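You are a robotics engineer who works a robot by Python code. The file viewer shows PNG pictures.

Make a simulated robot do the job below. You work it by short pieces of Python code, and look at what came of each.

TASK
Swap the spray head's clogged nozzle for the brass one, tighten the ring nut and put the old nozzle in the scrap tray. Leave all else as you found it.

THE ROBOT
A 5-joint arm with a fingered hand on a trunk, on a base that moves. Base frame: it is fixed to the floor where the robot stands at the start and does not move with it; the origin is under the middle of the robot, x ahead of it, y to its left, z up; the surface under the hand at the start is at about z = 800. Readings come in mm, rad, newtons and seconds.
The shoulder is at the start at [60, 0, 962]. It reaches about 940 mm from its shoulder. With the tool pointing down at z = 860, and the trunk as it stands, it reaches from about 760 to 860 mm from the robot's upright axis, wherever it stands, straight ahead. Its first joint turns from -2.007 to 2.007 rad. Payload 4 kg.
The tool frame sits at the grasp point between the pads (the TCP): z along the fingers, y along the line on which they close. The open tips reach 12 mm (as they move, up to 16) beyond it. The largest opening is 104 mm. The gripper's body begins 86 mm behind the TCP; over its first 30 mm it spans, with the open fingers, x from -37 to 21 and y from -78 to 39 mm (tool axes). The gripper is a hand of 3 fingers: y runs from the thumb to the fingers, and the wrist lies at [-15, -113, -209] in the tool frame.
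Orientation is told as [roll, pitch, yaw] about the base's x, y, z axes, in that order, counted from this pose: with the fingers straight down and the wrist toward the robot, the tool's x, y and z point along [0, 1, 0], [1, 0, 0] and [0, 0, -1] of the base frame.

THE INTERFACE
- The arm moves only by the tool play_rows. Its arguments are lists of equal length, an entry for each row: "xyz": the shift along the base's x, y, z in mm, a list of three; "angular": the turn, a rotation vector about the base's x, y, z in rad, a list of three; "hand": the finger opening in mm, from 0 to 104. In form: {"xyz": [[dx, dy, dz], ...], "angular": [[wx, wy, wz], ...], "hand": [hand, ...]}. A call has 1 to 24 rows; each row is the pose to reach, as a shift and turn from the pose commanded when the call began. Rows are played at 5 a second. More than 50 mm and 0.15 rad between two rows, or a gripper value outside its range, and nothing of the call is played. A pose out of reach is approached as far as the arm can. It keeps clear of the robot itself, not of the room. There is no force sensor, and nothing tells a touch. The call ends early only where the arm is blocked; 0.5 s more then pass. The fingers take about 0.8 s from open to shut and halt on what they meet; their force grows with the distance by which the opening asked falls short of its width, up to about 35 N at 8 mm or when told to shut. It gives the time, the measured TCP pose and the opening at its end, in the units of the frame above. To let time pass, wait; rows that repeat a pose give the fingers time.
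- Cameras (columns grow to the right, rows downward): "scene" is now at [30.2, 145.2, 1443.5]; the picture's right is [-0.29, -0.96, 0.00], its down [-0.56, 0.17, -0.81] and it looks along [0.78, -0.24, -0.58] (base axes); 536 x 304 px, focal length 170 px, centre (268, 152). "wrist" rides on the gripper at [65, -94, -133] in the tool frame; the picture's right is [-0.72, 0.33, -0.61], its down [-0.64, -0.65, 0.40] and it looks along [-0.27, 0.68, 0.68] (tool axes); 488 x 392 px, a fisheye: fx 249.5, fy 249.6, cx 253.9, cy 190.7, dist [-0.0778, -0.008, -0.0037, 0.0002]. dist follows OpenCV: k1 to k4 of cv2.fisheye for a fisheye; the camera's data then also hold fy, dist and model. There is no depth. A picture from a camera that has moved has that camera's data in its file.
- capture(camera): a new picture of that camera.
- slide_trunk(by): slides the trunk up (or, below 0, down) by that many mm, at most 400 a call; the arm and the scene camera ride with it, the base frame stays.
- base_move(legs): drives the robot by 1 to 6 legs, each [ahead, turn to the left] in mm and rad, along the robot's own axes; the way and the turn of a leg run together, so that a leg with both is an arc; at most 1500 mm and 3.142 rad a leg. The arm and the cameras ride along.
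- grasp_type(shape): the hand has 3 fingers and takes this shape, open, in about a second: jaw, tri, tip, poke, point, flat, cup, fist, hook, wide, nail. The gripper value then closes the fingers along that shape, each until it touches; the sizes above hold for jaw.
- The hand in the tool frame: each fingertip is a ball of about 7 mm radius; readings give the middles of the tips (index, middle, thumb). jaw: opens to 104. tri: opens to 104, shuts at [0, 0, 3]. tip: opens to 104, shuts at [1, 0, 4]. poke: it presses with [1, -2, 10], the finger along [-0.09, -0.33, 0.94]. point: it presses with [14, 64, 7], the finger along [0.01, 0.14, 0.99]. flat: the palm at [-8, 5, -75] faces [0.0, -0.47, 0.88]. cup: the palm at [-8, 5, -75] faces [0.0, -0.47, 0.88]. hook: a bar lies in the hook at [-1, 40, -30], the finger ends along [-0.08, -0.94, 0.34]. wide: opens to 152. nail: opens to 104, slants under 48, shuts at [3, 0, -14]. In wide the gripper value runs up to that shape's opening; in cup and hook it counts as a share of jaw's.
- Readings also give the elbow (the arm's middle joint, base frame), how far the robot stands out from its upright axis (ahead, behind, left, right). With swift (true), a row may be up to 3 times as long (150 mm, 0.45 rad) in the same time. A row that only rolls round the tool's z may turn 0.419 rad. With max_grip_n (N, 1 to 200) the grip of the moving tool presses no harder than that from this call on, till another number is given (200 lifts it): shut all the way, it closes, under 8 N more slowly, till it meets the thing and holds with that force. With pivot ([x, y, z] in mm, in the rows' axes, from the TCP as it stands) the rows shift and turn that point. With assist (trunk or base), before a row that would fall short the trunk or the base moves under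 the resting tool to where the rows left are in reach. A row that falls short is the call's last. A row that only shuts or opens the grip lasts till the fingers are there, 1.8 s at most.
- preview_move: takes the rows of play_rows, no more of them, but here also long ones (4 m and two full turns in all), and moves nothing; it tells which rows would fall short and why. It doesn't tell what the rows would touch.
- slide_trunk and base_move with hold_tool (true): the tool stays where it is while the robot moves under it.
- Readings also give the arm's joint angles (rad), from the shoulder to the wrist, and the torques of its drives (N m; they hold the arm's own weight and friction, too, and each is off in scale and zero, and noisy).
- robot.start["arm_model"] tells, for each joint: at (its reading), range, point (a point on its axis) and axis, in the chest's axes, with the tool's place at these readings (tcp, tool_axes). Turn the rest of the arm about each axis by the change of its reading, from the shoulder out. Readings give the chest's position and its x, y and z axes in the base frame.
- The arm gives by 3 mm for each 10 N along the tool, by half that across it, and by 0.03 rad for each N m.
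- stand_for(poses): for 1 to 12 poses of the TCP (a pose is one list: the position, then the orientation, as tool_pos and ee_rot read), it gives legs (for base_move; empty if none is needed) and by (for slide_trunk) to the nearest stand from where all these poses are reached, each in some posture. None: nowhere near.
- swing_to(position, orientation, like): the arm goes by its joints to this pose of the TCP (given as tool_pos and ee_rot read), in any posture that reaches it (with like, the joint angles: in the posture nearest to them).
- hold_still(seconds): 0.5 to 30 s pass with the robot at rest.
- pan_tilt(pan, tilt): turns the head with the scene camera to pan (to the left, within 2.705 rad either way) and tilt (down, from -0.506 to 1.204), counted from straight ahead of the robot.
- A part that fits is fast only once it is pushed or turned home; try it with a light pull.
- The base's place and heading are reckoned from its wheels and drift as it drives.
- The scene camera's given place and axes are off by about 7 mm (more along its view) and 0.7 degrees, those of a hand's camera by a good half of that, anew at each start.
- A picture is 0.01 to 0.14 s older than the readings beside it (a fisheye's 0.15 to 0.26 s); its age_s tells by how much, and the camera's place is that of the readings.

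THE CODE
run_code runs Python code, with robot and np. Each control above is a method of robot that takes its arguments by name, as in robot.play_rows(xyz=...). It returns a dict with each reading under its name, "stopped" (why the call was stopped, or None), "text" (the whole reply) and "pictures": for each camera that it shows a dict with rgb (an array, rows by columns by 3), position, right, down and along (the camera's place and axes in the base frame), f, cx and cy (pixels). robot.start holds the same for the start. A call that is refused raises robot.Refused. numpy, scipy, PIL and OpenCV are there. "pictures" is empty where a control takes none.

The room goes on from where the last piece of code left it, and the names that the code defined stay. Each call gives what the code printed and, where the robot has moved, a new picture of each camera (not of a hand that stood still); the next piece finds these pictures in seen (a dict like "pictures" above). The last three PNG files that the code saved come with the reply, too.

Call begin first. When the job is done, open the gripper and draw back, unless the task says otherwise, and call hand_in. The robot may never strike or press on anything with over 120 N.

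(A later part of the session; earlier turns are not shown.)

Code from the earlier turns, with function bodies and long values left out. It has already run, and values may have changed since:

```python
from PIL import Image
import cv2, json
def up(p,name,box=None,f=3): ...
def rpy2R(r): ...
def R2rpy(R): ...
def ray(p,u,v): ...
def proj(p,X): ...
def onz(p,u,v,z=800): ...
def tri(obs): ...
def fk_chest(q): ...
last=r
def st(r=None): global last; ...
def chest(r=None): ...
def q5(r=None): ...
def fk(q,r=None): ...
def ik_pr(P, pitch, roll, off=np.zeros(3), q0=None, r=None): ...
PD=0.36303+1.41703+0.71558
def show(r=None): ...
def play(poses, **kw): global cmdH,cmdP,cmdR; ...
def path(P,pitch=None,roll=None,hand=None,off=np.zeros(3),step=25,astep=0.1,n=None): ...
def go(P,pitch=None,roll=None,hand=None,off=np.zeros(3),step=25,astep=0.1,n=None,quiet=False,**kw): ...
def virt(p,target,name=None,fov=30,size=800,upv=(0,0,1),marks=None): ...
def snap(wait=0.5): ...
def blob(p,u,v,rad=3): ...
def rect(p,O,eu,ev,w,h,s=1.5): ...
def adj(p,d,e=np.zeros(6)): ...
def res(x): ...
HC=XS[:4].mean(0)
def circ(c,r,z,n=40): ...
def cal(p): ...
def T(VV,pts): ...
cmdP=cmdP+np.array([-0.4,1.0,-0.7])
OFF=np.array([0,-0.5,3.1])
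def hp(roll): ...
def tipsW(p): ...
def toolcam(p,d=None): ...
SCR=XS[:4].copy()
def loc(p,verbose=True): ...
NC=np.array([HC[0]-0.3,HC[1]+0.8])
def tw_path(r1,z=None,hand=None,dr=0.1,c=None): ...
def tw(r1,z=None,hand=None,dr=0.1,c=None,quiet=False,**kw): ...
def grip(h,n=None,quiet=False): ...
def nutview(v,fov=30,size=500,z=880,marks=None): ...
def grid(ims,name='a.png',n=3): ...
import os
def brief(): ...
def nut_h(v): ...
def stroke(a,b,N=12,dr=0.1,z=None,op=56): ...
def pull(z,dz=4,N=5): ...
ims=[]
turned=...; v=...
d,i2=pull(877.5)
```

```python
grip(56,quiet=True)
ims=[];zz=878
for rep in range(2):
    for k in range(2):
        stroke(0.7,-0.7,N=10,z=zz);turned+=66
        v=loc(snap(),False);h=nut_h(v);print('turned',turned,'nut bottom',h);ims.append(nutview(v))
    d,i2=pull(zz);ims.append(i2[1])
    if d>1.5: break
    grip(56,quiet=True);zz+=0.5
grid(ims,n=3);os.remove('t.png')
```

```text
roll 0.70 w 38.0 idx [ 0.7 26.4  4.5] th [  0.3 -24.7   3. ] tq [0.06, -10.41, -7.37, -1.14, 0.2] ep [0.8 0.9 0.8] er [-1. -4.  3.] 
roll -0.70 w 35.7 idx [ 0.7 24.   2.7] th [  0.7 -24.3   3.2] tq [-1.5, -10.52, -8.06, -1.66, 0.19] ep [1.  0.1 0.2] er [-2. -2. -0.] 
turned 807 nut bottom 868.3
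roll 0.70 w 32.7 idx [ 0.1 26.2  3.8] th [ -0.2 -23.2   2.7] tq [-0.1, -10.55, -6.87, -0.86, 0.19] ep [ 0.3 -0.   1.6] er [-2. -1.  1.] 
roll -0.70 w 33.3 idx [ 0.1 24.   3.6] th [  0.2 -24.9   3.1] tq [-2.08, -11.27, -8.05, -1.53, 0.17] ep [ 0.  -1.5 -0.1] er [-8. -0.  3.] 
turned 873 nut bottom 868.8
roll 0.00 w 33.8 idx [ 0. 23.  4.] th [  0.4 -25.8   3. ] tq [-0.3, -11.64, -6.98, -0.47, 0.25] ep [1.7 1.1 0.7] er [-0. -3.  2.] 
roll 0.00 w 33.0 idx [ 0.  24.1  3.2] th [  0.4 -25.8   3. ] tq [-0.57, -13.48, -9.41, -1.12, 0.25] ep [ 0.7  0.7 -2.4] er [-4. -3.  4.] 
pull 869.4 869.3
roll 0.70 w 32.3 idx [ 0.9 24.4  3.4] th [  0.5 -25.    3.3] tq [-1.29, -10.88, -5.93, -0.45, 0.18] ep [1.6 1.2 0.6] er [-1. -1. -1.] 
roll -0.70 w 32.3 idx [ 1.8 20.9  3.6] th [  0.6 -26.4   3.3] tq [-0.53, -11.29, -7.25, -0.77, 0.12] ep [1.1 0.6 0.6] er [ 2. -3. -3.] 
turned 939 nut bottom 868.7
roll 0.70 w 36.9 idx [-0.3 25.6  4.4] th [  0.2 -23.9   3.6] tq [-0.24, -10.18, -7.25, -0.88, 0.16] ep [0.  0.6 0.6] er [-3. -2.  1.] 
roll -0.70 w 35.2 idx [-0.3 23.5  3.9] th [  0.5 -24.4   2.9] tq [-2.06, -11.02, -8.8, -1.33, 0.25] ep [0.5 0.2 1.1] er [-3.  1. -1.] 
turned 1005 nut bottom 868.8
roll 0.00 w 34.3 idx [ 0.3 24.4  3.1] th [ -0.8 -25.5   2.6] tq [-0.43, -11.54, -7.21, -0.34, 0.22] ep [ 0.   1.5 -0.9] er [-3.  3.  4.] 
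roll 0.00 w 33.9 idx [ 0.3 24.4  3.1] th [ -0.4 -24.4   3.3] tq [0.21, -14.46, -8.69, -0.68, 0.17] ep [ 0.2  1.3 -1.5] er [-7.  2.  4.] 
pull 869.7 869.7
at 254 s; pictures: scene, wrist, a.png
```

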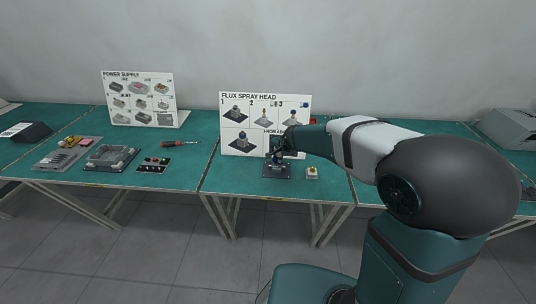

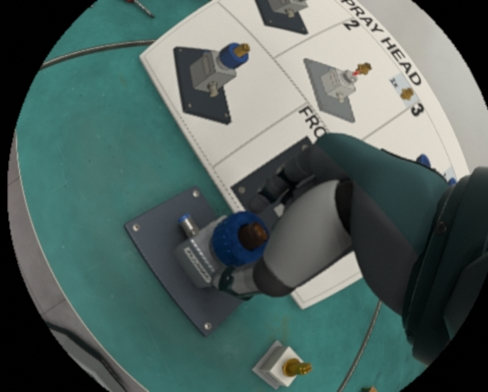

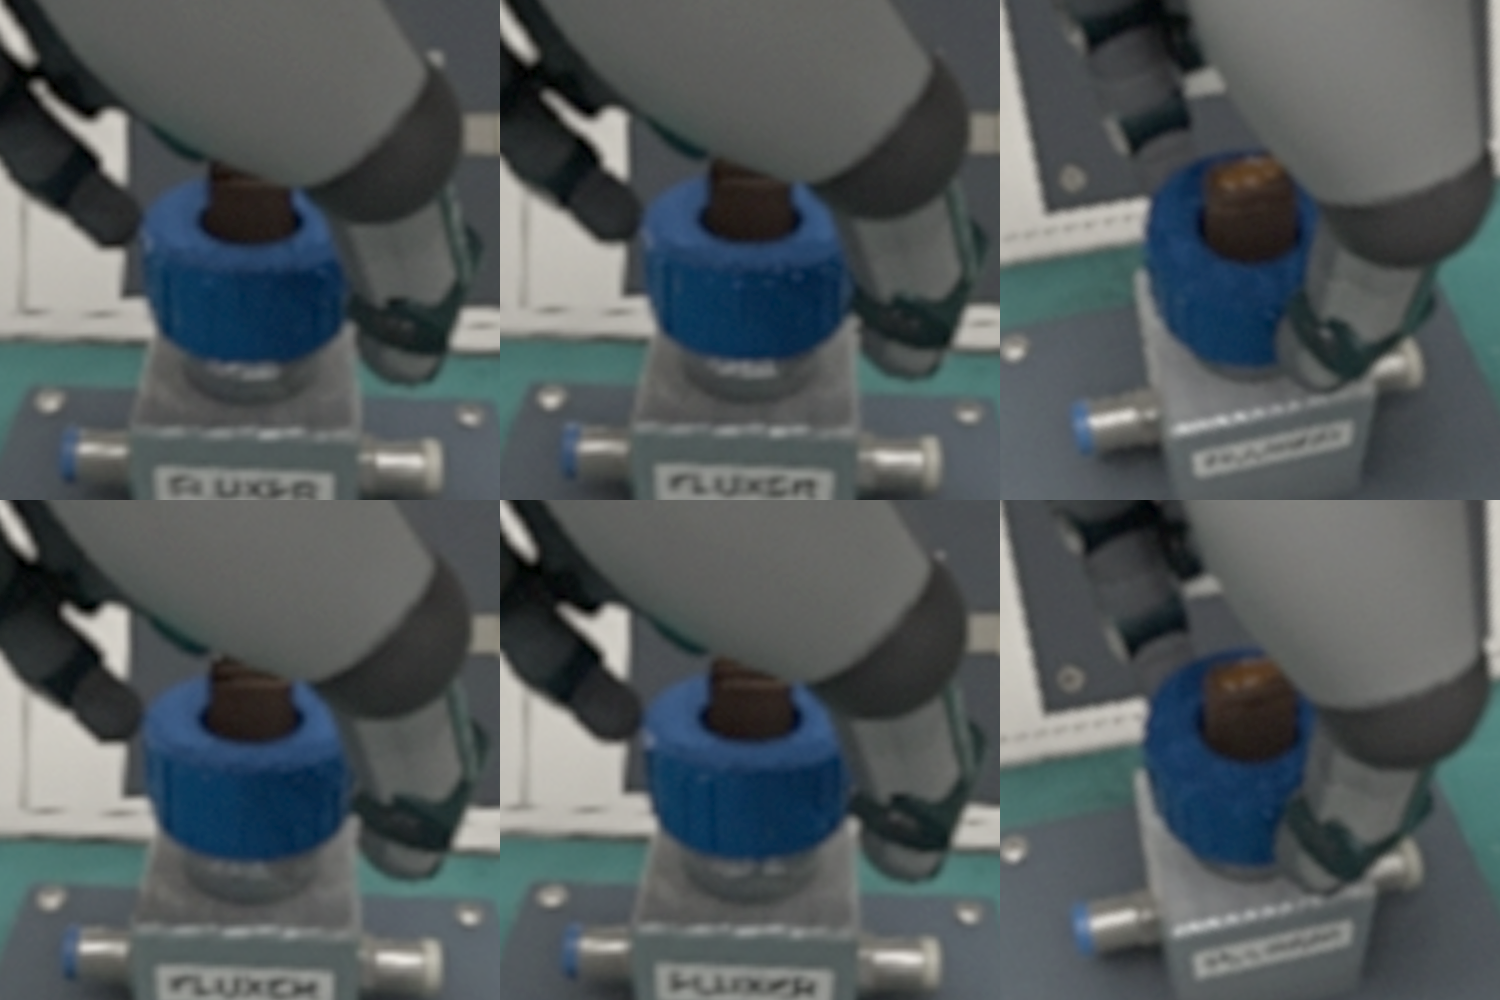

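```python
ims=[]
for rep in range(2):
    for k in range(2):
        stroke(0.7,-0.7,N=10,z=zz);turned+=66
        v=loc(snap(),False);h=nut_h(v);print('turned',turned,'nut bottom',h);ims.append(nutview(v))
    d,i2=pull(zz);ims.append(i2[1])
    if d>1.5: break
    grip(56,quiet=True);zz+=0.5
grid(ims,n=3);os.remove('t.png')
```

```text
roll 0.70 w 33.9 idx [ 0.3 23.7  4. ] th [  0.2 -25.1   2.7] tq [-1.19, -10.88, -6.31, -0.57, 0.2] ep [1.3 0.4 0.6] er [-3.  0.  0.] 
roll -0.70 w 34.9 idx [ 1.3 23.2  3.9] th [  0.8 -24.8   2.3] tq [-1.92, -11.48, -7.79, -1.13, 0.18] ep [ 1.  -1.1  0.5] er [ 2. -4. -0.] 
turned 1071 nut bottom 869.1
roll 0.70 w 36.7 idx [-0.1 26.4  3.5] th [ -0.5 -22.9   2.5] tq [-0.09, -11.36, -7.14, -1.09, 0.16] ep [-1.2  0.6 -0.1] er [-2.  0.  1.] 
roll -0.70 w 34.8 idx [ 0.6 24.3  4.2] th [  0.2 -23.8   3.1] tq [-2.03, -11.79, -8.81, -1.51, 0.19] ep [ 0.4 -0.6  0.5] er [-1. -5.  1.] 
turned 1137 nut bottom 869.7
roll 0.00 w 35.0 idx [ 0.2 24.3  3.9] th [  0.2 -25.9   3.3] tq [-0.52, -11.97, -7.4, -0.69, 0.21] ep [ 1.  -0.5 -0. ] er [-2. -1.  1.] 
roll 0.00 w 33.7 idx [ 0.  25.   4.6] th [ -0.8 -24.8   3.6] tq [0.04, -13.59, -8.85, -0.84, 0.24] ep [-0.4  1.6 -1.6] er [-3.  0.  1.] 
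pull 870.4 870.2
roll 0.70 w 32.7 idx [ 0.3 25.7  3.6] th [ -0.4 -25.1   3.1] tq [-0.97, -10.1, -6.6, -0.45, 0.2] ep [ 0.2 -0.5 -0.2] er [-1. -1. -1.] 
roll -0.70 w 33.9 idx [ 0.6 23.   3.3] th [ -0.4 -25.1   3.1] tq [-1.46, -9.96, -7.23, -0.62, 0.24] ep [-0.2  0.1  1.2] er [-4. -5.  5.] 
turned 1203 nut bottom 869.4
roll 0.70 w 34.6 idx [-0.3 24.5  4. ] th [  1.1 -25.    2.5] tq [-1.15, -11.21, -6.12, -0.49, 0.16] ep [ 0.3  1.  -0.1] er [-1. -1.  0.] 
roll -0.70 w 33.0 idx [ 0.2 23.2  3.7] th [ -1.1 -25.8   2.6] tq [-0.42, -10.53, -7.72, -0.92, 0.23] ep [-0.5  0.6 -0.3] er [-2.  0. -1.] 
turned 1269 nut bottom 869.8
roll 0.00 w 35.3 idx [-0.3 24.5  4.3] th [ -0.8 -25.9   3.4] tq [-0.41, -11.5, -6.83, -0.31, 0.2] ep [ 0.6 -1.3 -0.5] er [-2. -2.  1.] 
roll 0.00 w 34.7 idx [-0.3 24.5  4.3] th [ -0.8 -25.9   3.4] tq [-0.39, -12.0, -7.57, -0.77, 0.19] ep [ 0.3  0.7 -1.4] er [-2. -2.  1.] 
pull 870.1 873.0
at 302 s; pictures: scene, wrist, a.png
```

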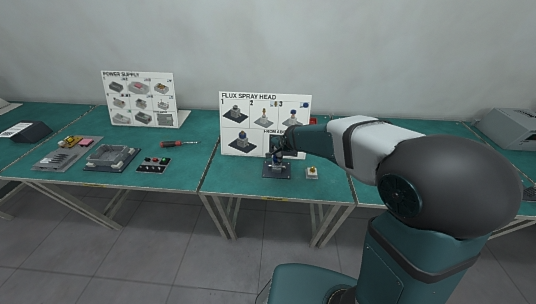

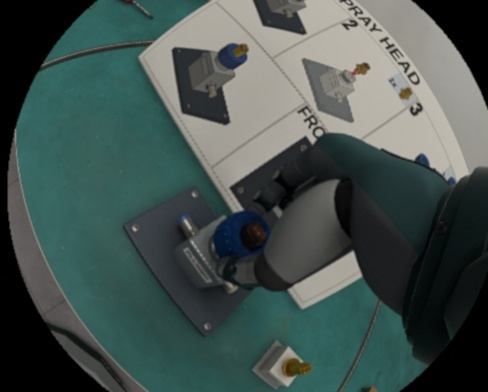

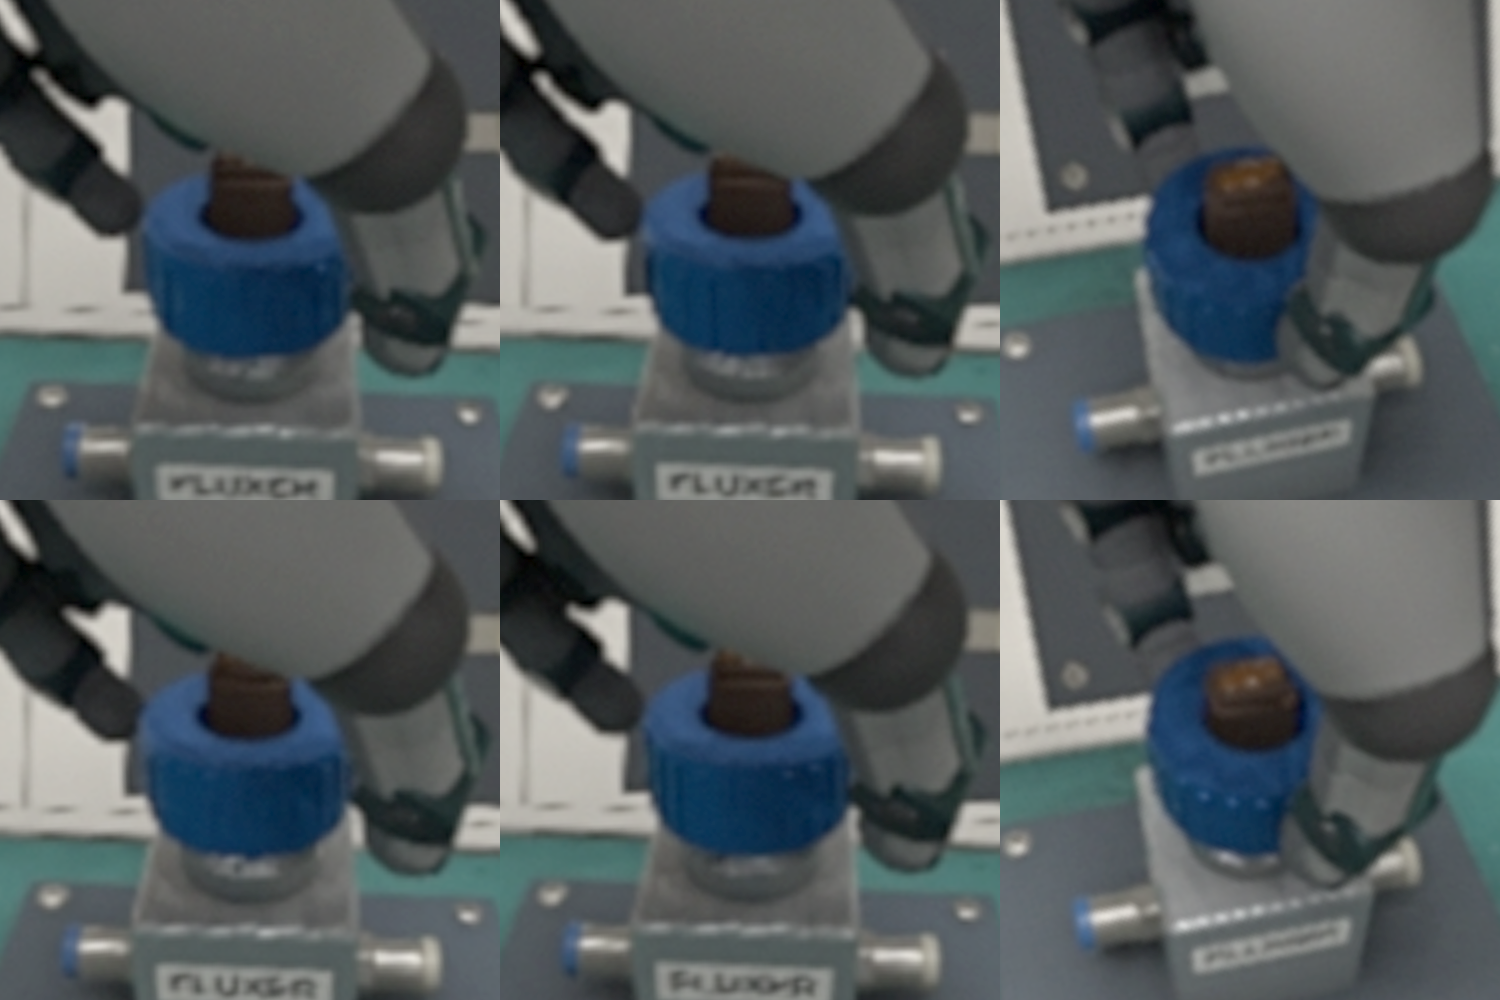

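```python
go([NC[0],NC[1],zz],off=OFF,n=2,quiet=True)
grip(56,quiet=True)
go([NC[0],NC[1],883],off=OFF,n=2,quiet=True)
grip(0,7,quiet=True);brief()
ims=[]
for z in (889,898,910,930):
    go([NC[0],NC[1],z],off=OFF,step=3,quiet=True);brief()
    v=loc(snap());ims.append(nutview(v,z=890,fov=34))
grid(ims,n=2);os.remove('t.png')
```

```text
roll 0.00 w 33.8 idx [-0.8 24.3  4. ] th [ -0.6 -26.6   3.5] tq [-0.1, -12.08, -6.59, -0.35, 0.19] ep [ 0.8  1.  -0.9] er [-1. -4.  1.] 
roll 0.00 w 33.6 idx [-0.7 23.9  3.4] th [  0.3 -27.6   3.1] tq [-0.63, -11.52, -8.06, -0.66, 0.21] ep [ 0.3 -0.4  0.4] er [-1. -2. -1.] 
loc n 3 e [ 0.115  0.18  -1.078] tool [503.43  279.734 892.506] vs cmd [ 0.55  -0.182  0.406] pinch [503.01  279.465 889.405]
roll 0.00 w 34.0 idx [-0.7 23.9  3.4] th [  0.2 -26.1   2.9] tq [-0.43, -11.65, -8.13, -0.74, 0.2] ep [-0.5  0.4 -1.5] er [-0. -1.  0.] 
loc n 3 e [ 0.028 -0.995 -0.04 ] tool [503.616 279.889 900.44 ] vs cmd [ 0.736 -0.027 -0.66 ] pinch [503.188 279.627 897.341]
roll 0.00 w 33.3 idx [-0.7 23.9  3.4] th [  0.2 -26.1   2.9] tq [-0.65, -11.18, -8.2, -0.72, 0.26] ep [ 0.5 -0.   0.6] er [ 0. -2.  0.] 
loc n 3 e [ 0.069 -0.611 -0.465] tool [503.599 280.276 913.437] vs cmd [0.719 0.36  0.337] pinch [503.177 280.01  910.336]
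roll 0.00 w 34.0 idx [-0.7 23.9  3.4] th [  1.  -25.9   2.5] tq [-0.1, -11.02, -8.03, -0.77, 0.19] ep [ 1.7 -0.6  1.1] er [ 0. -2.  0.] 
loc n 4 e [-0.123 -0.35  -0.248] tool [503.551 279.884 932.914] vs cmd [ 0.671 -0.032 -0.186] pinch [503.127 279.614 929.814]
at 313 s; pictures: scene, wrist, a.png
```

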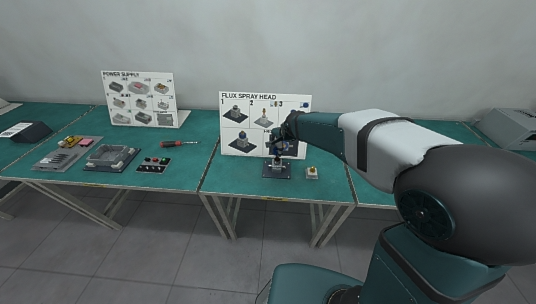

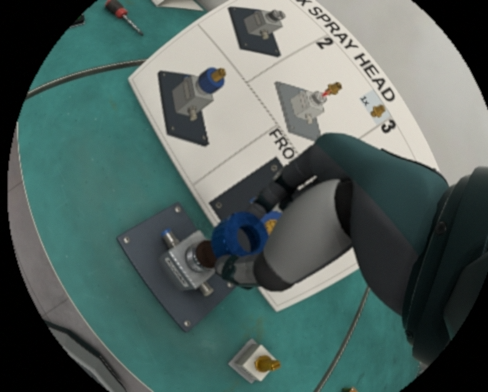

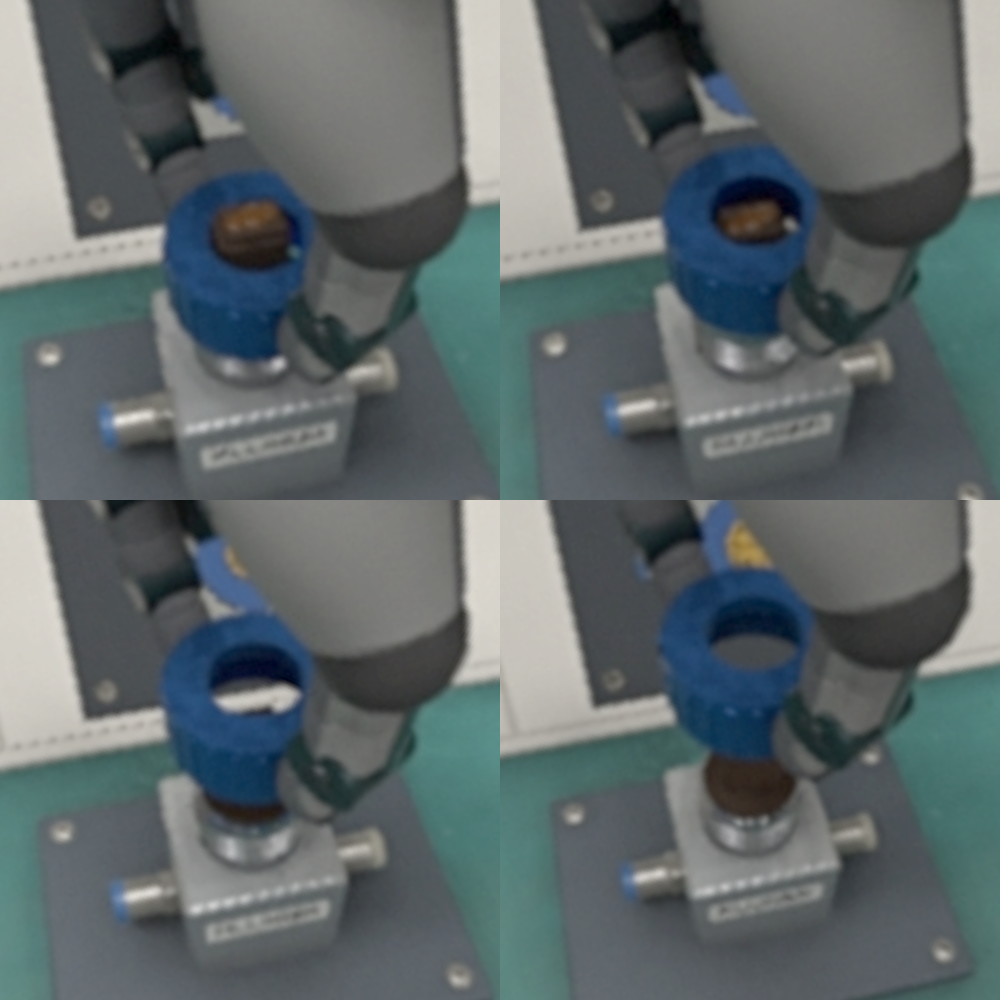

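```python
PARK=np.array([455,405.])
go([PARK[0],PARK[1],930],off=OFF,step=15,quiet=True)
go([PARK[0],PARK[1],840],off=OFF,step=12,quiet=True);brief();pa=snap()
go([PARK[0],PARK[1],819],off=OFF,step=4,quiet=True);brief();pb_=snap()
v=loc(pb_)
# table height from texture on the mat between two views
va,vb=loc(pa),v
def score(z,c,va,vb,w=60):
    A=rect(va,np.array([c[0]+w/2,c[1]+w/2,z]),np.array([0,-1,0.]),np.array([-1,0,0.]),w,w,2)[0].astype(float).mean(2)
    B=rect(vb,np.array([c[0]+w/2,c[1]+w/2,z]),np.array([0,-1,0.]),np.array([-1,0,0.]),w,w,2)[0].astype(float).mean(2)
    A=cv2.GaussianBlur(A,(0,0),2)-cv2.GaussianBlur(A,(0,0),12);B=cv2.GaussianBlur(B,(0,0),2)-cv2.GaussianBlur(B,(0,0),12)
    return np.corrcoef(A.ravel(),B.ravel())[0,1]
tcv=toolcam(pb_)
def tcirc(r,z,n=40,c=(0,-1)): return [[c[0]+r*np.cos(a),c[1]+r*np.sin(a),z] for a in np.linspace(0,2*np.pi,n,endpoint=False)]
virt(tcv,[0,0,5],'a.png',25,700,upv=(0,0,-1),marks=tcirc(19.7,3.1-5.5)+tcirc(19.7,3.1+13)+tcirc(9,3.1-5.5,20));
```

```text
roll 0.00 w 34.2 idx [-0.7 23.9  3.4] th [ -0.6 -25.6   2.9] tq [-0.36, -14.59, -7.28, -0.86, 0.21] ep [ 0.3  0.4 -0.8] er [-2. -3.  2.] 
roll 0.00 w 34.2 idx [-0.7 23.9  3.4] th [ -0.6 -25.6   2.9] tq [-0.49, -14.57, -6.95, -0.81, 0.19] ep [0.  0.7 0.6] er [-2. -1.  2.] 
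loc n 2 e [-0.623 -2.227  0.284] tool [455.724 404.67  822.784] vs cmd [ 0.367 -0.679  0.684] pinch [455.38  404.309 819.684]
loc n 2 e [-1.064  0.041 -0.411] tool [456.459 404.159 843.09 ] vs cmd [ 1.101 -1.19  20.99 ] pinch [456.116 403.803 839.99 ]
at 320 s; pictures: scene, wrist, a.png
```

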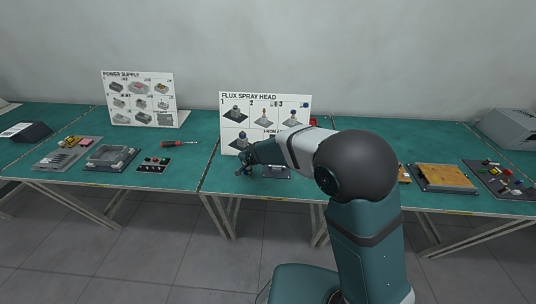

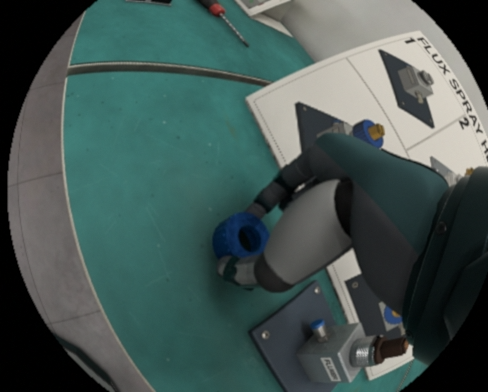

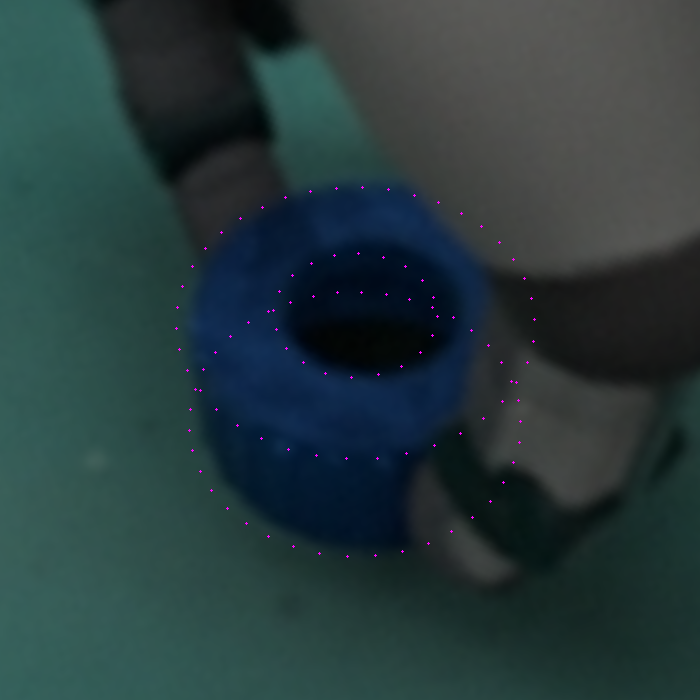

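```python
for z in (816,814.5,813,812):
    go([PARK[0],PARK[1],z],off=OFF,n=1,quiet=True);print(z,end=' ');brief()
    if last['joint torques'][3]>-6.0: break
v=loc(snap())
```

```text
816 roll 0.00 w 34.2 idx [-0.7 23.9  3.4] th [ -0.6 -25.6   2.9] tq [-0.94, -14.27, -6.87, -0.84, 0.22] ep [ 0.   0.7 -0.6] er [-2. -1.  2.] 
814.5 roll 0.00 w 34.2 idx [-0.7 23.9  3.4] th [ -0.6 -25.6   2.9] tq [-0.93, -14.16, -7.03, -0.86, 0.29] ep [-0.1  0.7  1.1] er [-1. -2.  2.] 
813 roll 0.00 w 34.2 idx [-0.7 23.9  3.4] th [ -0.6 -25.6   2.9] tq [-0.4, -14.27, -6.98, -0.84, 0.26] ep [ 1.3  0.9 -0. ] er [-1. -2.  2.] 
812 roll 0.00 w 34.2 idx [-0.7 23.9  3.4] th [ -0.6 -25.6   2.9] tq [-0.71, -14.2, -7.4, -0.88, 0.28] ep [-0.1 -0.5  2.1] er [-1. -2.  2.] 
loc n 2 e [ 0.35  -0.97   0.695] tool [455.619 404.708 816.887] vs cmd [ 0.261 -0.641  1.787] pinch [455.273 404.352 813.786]
at 323 s; pictures: scene, wrist
```

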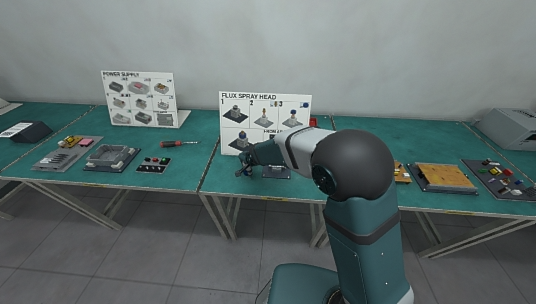

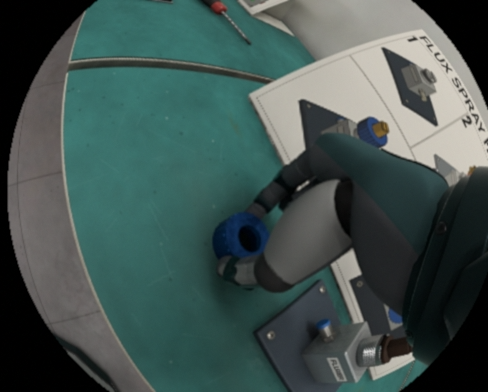

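```python
for z in (810.5,809):
    go([PARK[0],PARK[1],z],off=OFF,n=1,quiet=True);print(z,end=' ');brief()
    if last['joint torques'][1]>-13.3: break
v=loc(snap())
```

```text
810.5 roll 0.00 w 34.6 idx [-0.7 23.9  3.4] th [ -0.6 -25.6   2.9] tq [-0.8, -14.16, -6.67, -0.72, 0.24] ep [0.5 1.3 0.7] er [-1. -2.  2.] 
809 roll 0.00 w 34.8 idx [-0.7 23.9  3.4] th [ -0.6 -25.6   2.9] tq [-0.38, -12.39, -5.8, -0.54, 0.22] ep [0.5 1.4 1.8] er [ 1. -3.  2.] 
loc n 2 e [-0.351 -1.399  0.394] tool [455.484 405.333 816.038] vs cmd [ 0.127 -0.016  3.938] pinch [455.142 404.984 812.937]
at 324 s; pictures: scene, wrist
```

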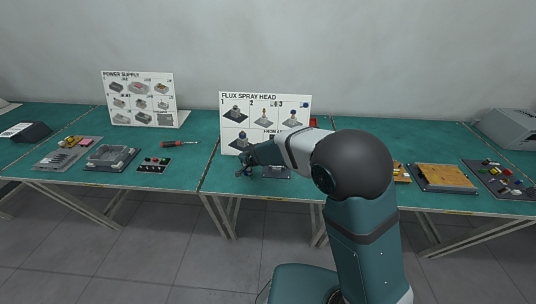

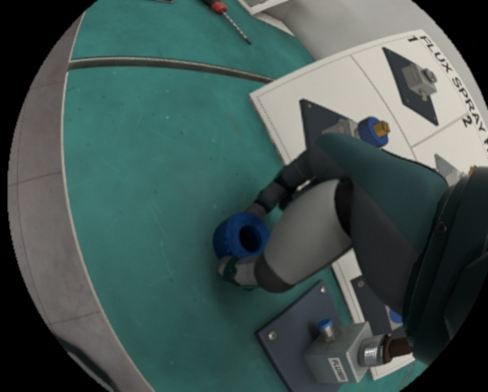

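```python
go([PARK[0],PARK[1],811.5],off=OFF,n=1,quiet=True)
grip(58,quiet=True)
go([PARK[0],PARK[1],850],off=OFF,step=10,quiet=True);vn1=loc(snap())
go([PARK[0],PARK[1],930],off=OFF,step=20,quiet=True);vn2=loc(snap())
go([480,255,930],off=OFF,quiet=True);v1=loc(snap())
go([470,245,905],off=OFF,pitch=PD-0.25,quiet=True);v2=loc(snap())
virt(vn1,[PARK[0],PARK[1],810],'t.png',30,500,marks=circ(PARK,19.7,800)+circ(PARK,19.7,818.5)+circ(PARK,9,818.5,20));a=np.array(Image.open('t.png'))
virt(vn2,[PARK[0],PARK[1],810],'t.png',30,500,marks=circ(PARK,19.7,800)+circ(PARK,19.7,818.5)+circ(PARK,9,818.5,20));b=np.array(Image.open('t.png'))
grid([a,b,nutview(v1,22),nutview(v2,22)],n=2);os.remove('t.png')
```

```text
loc n 1 e [ 0.251 -2.225  0.848] tool [456.227 403.639 852.54 ] vs cmd [ 0.87 -1.71 -0.56] pinch [455.876 403.284 849.44 ]
loc n 1 e [-0.388 -1.753  0.209] tool [455.036 404.727 934.018] vs cmd [-0.322 -0.622  0.918] pinch [454.691 404.371 930.918]
loc n 4 e [-0.758 -0.964 -1.173] tool [480.943 256.632 932.515] vs cmd [ 0.509  1.385 -0.585] pinch [480.517 256.386 929.414]
loc n 4 e [-0.953  1.08  -0.189] tool [469.862 245.531 907.863] vs cmd [ 0.109  0.668 -0.264] pinch [470.107 245.653 904.735]
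at 333 s; pictures: scene, wrist, a.png
```

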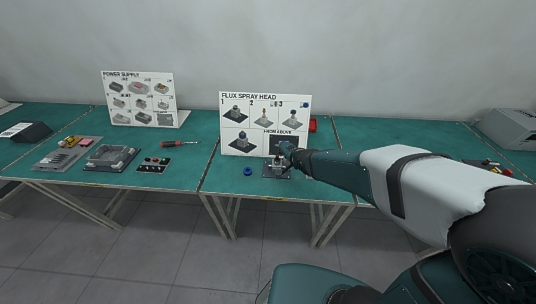

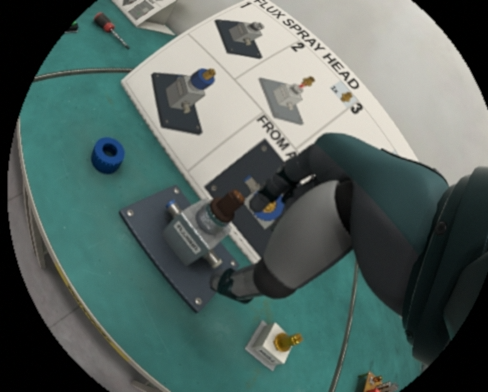

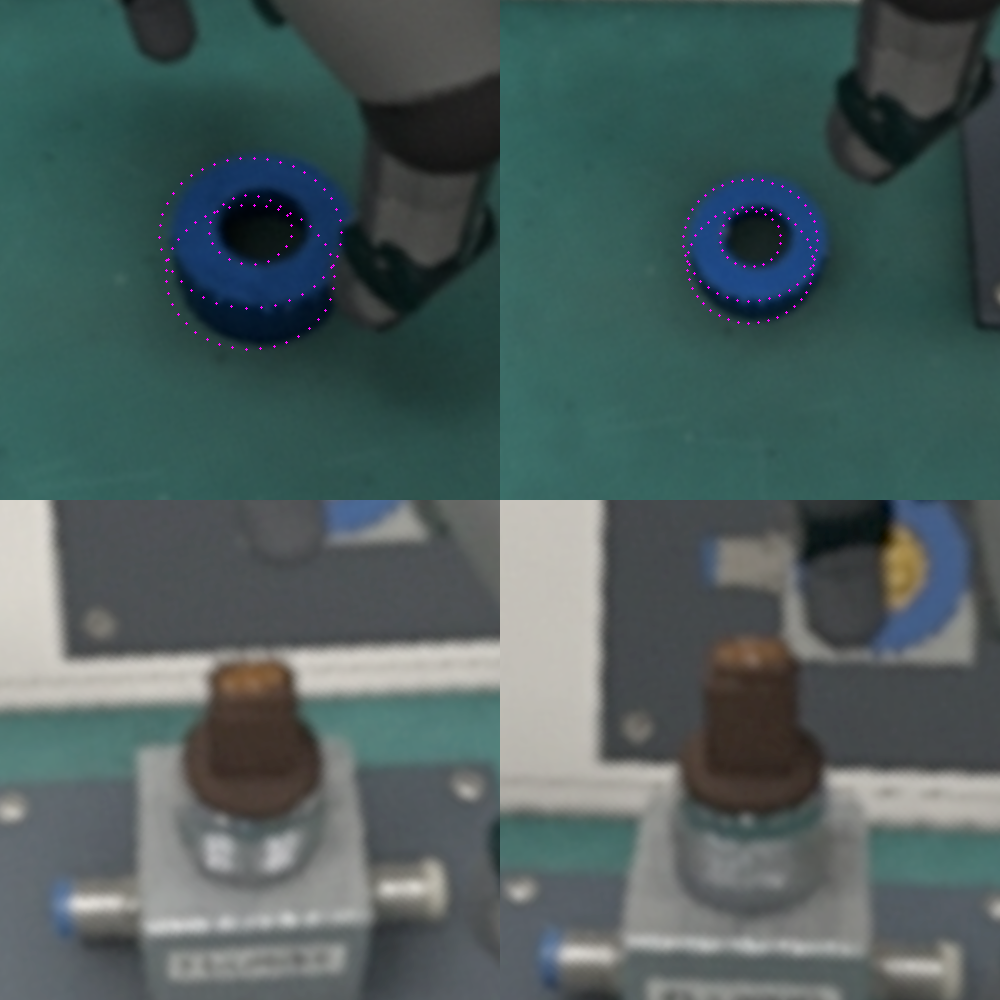

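```python
HA=np.arctan2(*((SCR[0]+SCR[3]-SCR[1]-SCR[2])[[1,0]]));HA2=np.arctan2(*((SCR[0]+SCR[1]-SCR[2]-SCR[3])[[1,0]]))-np.pi/2
print(np.degrees([HA,HA2]));HA=(HA+HA2)/2
from scipy.optimize import brentq
def yaw_at(P,r_):
    q,p,R,e,ok=ik_pr(np.array(P,float),hp(r_),r_,OFF);return np.arctan2(R[1,1],R[0,1])
def roll_for(P,yaw): return brentq(lambda r_:yaw_at(P,r_)-yaw,-1.1,1.1,xtol=1e-4)
RH=roll_for([HC[0],HC[1],889],HA);print(RH, np.degrees(yaw_at([523,119.3,840],RH)))
OFF=np.array([0,-0.4,3.5])
go([HC[0],HC[1],925],off=OFF,pitch=hp(RH),roll=RH,hand=36,step=15,quiet=True)
go([HC[0],HC[1],905],off=OFF,step=6,quiet=True);v=loc(snap())
go([HC[0],HC[1],889],off=OFF,step=4,quiet=True);v=loc(snap());brief();print(tipsW(v))
virt(v,[HC[0],HC[1],885],'a.png',25,800,marks=circ(HC,12,876)+circ(HC,7.5,897,16)+tipsW(v).tolist());
```

```text
[9.733 9.759]
0.428060899739683 -8.30799301529808
loc n 3 e [ 0.114 -0.272 -0.781] tool [503.073 277.768 908.387] vs cmd [-0.229 -0.247  0.011] pinch [502.52  278.605 905.01 ]
loc n 3 e [-1.467 -0.577 -0.475] tool [503.584 278.073 891.887] vs cmd [ 0.282  0.058 -0.488] pinch [503.031 278.909 888.51 ]
roll 0.43 w 36.7 idx [-0.4 25.4  4.2] th [ -0.2 -26.3   2.5] tq [-0.53, -11.24, -7.58, -0.8, 0.21] ep [ 0.7 -0.6  0.4] er [0. 0. 0.] 
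[[528.496 283.053 887.696]
 [502.791 256.917 934.967]
 [477.578 274.101 889.457]]
at 338 s; pictures: scene, wrist, a.png
```

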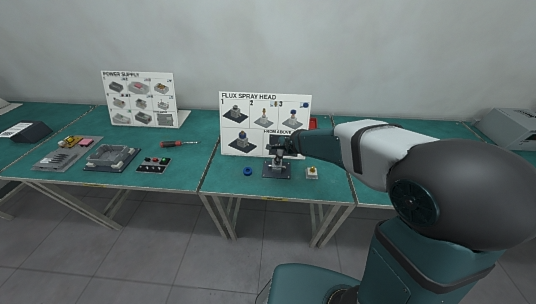

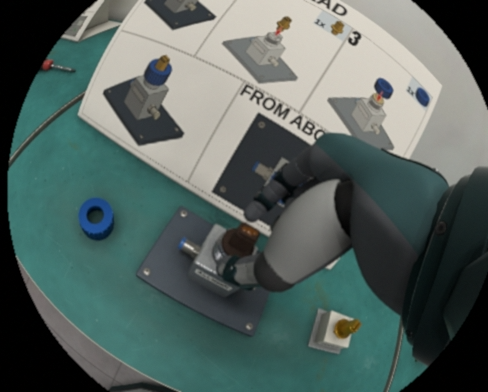

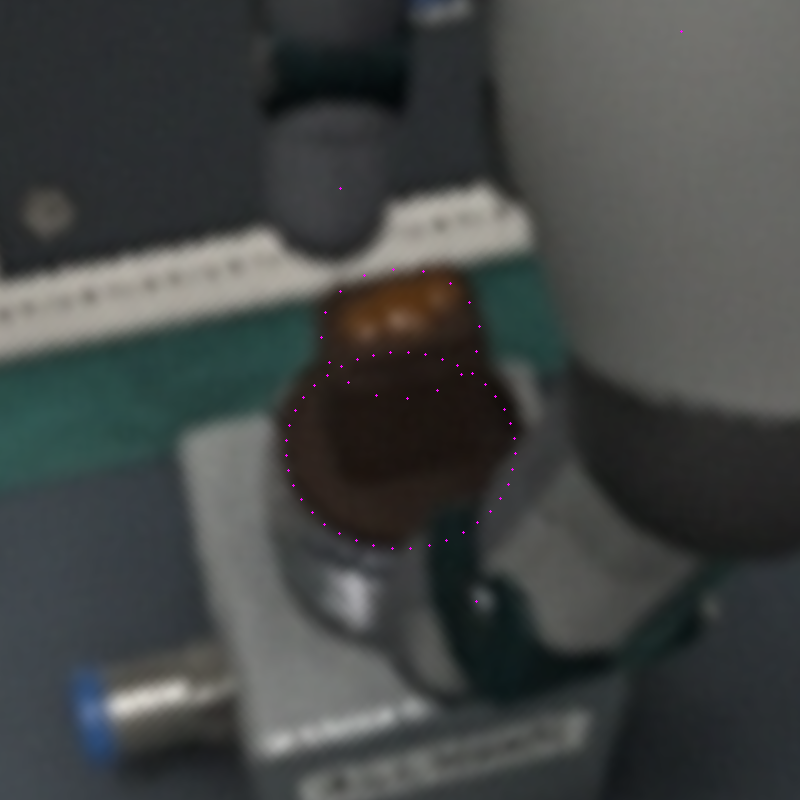

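```python
grip(0,8,quiet=True);brief()
vg=loc(snap());ims=[nutview(vg,26,z=885)]
for z in (892,897,904,912,925):
    go([HC[0],HC[1],z],off=OFF,step=3,quiet=True);brief()
    v=loc(snap());ims.append(nutview(v,26,z=885))
grid(ims,n=3);os.remove('t.png')
```

```text
roll 0.43 w 8.6 idx [1.1 9.6 4. ] th [  0.2 -11.7   3.3] tq [-0.82, -10.69, -5.9, -0.37, 0.19] ep [ 1.2 -0.  -0.1] er [0. 0. 0.] 
loc n 3 e [-0.614 -0.088  0.044] tool [504.261 277.796 892.105] vs cmd [ 0.96  -0.219 -0.27 ] pinch [503.708 278.636 888.729]
roll 0.43 w 8.5 idx [1.1 9.6 4. ] th [ -1.2 -14.2   3.4] tq [-0.95, -11.21, -7.14, -0.48, 0.22] ep [ 1.1  0.7 -1.2] er [-0. -2. -3.] 
loc n 3 e [-0.466  0.208 -0.136] tool [503.957 277.687 895.234] vs cmd [ 0.655 -0.327 -0.141] pinch [503.408 278.526 891.857]
roll 0.43 w 9.0 idx [1.  9.2 4.7] th [ -1.2 -14.2   3.4] tq [-0.68, -11.45, -7.25, -0.7, 0.29] ep [ 0.5  0.2 -1.5] er [-1. -0. -3.] 
loc n 3 e [-0.63  -1.113 -0.243] tool [503.674 278.14  899.954] vs cmd [ 0.372  0.126 -0.421] pinch [503.121 278.974 896.576]
roll 0.43 w 7.7 idx [1.  9.2 4.7] th [ -1.2 -14.2   3.4] tq [-0.86, -10.92, -6.99, -0.54, 0.22] ep [ 0.5 -0.2  0.5] er [-0. -2. -3.] 
loc n 3 e [-0.51  -0.472 -0.27 ] tool [503.053 277.28  906.99 ] vs cmd [-0.249 -0.735 -0.386] pinch [502.507 278.122 903.613]
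roll 0.43 w 7.6 idx [1.  9.2 4.7] th [  1.7 -13.    2.3] tq [-0.46, -10.8, -8.16, -0.83, 0.26] ep [ 0.6  0.1 -0.4] er [-1. -0. -3.] 
loc n 3 e [-0.652 -0.77  -0.941] tool [503.32  278.261 915.236] vs cmd [ 0.018  0.246 -0.139] pinch [502.766 279.094 911.858]
roll 0.43 w 7.6 idx [1.  9.2 4.7] th [  1.7 -13.    2.3] tq [-0.75, -11.02, -7.88, -0.86, 0.24] ep [-0.5  0.4  0.5] er [-1. -0. -3.] 
loc n 3 e [-2.064 -1.055 -0.866] tool [502.692 278.075 928.201] vs cmd [-0.609  0.06  -0.175] pinch [502.139 278.91  924.823]
at 348 s; pictures: scene, wrist, a.png
```

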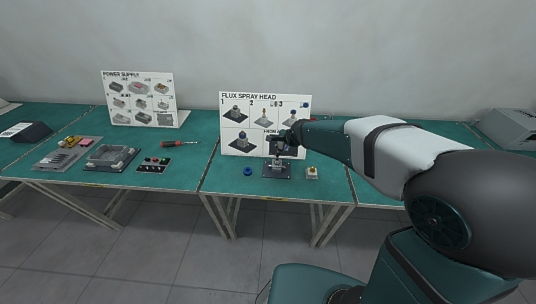

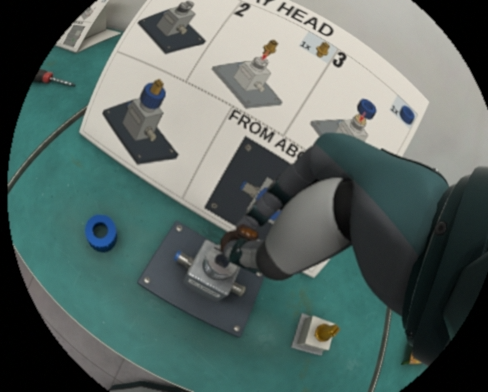

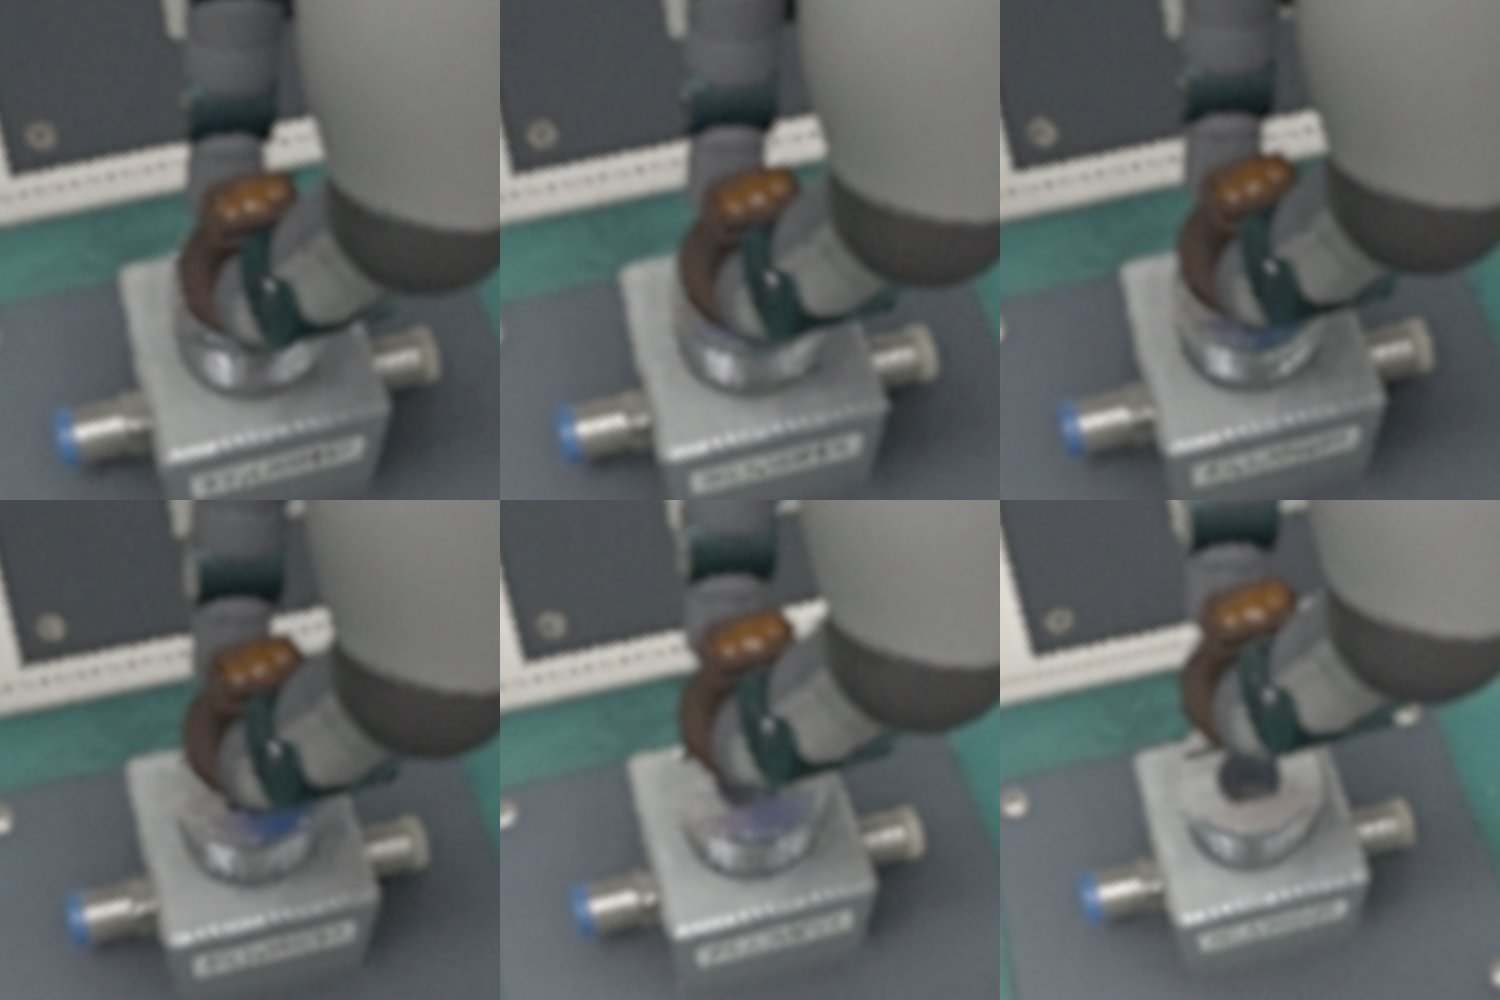

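```python
go([505,240,930],off=OFF,step=12,quiet=True);va=loc(snap())
go([530,215,930],off=OFF,step=12,quiet=True);vb=loc(snap())
go([490,200,920],off=OFF,step=12,quiet=True);vc=loc(snap());brief()
e1=np.array([np.cos(HA),np.sin(HA),0]);e2=np.array([-np.sin(HA),np.cos(HA),0])
def top(v,c,z,w=50,s=10): 
    im=rect(v,np.array([c[0],c[1],z])+w/2*(e1+e2),-e2,-e1,w,w,s)[0];return im
grid([nutview(x,16,z=872) for x in (va,vb,vc)]+[top(x,HC,873) for x in (va,vb,vc)]);os.remove('t.png')
sc_=robot.capture(camera='scene')['pictures']['scene']
virt(sc_,cmdP,'b.png',14,700);
```

```text
loc n 3 e [-2.357  0.616 -0.161] tool [504.71  239.648 933.333] vs cmd [-0.782  0.53  -0.042] pinch [504.223 240.513 929.953]
loc n 4 e [-1.521  0.77  -0.65 ] tool [529.632 214.616 933.942] vs cmd [-0.802  0.527  0.567] pinch [529.196 215.51  930.563]
loc n 4 e [-1.473  0.654 -1.18 ] tool [489.847 199.115 923.205] vs cmd [-0.587  0.025 -0.17 ] pinch [489.413 200.015 919.827]
roll 0.43 w 7.6 idx [1.  9.2 4.7] th [  1.7 -13.    2.3] tq [-0.6, -7.93, -7.92, -0.86, 0.22] ep [-0.4 -0.2 -0.7] er [-3.  1.  0.]
at 353 s; pictures: scene, wrist, a.png, b.png
```

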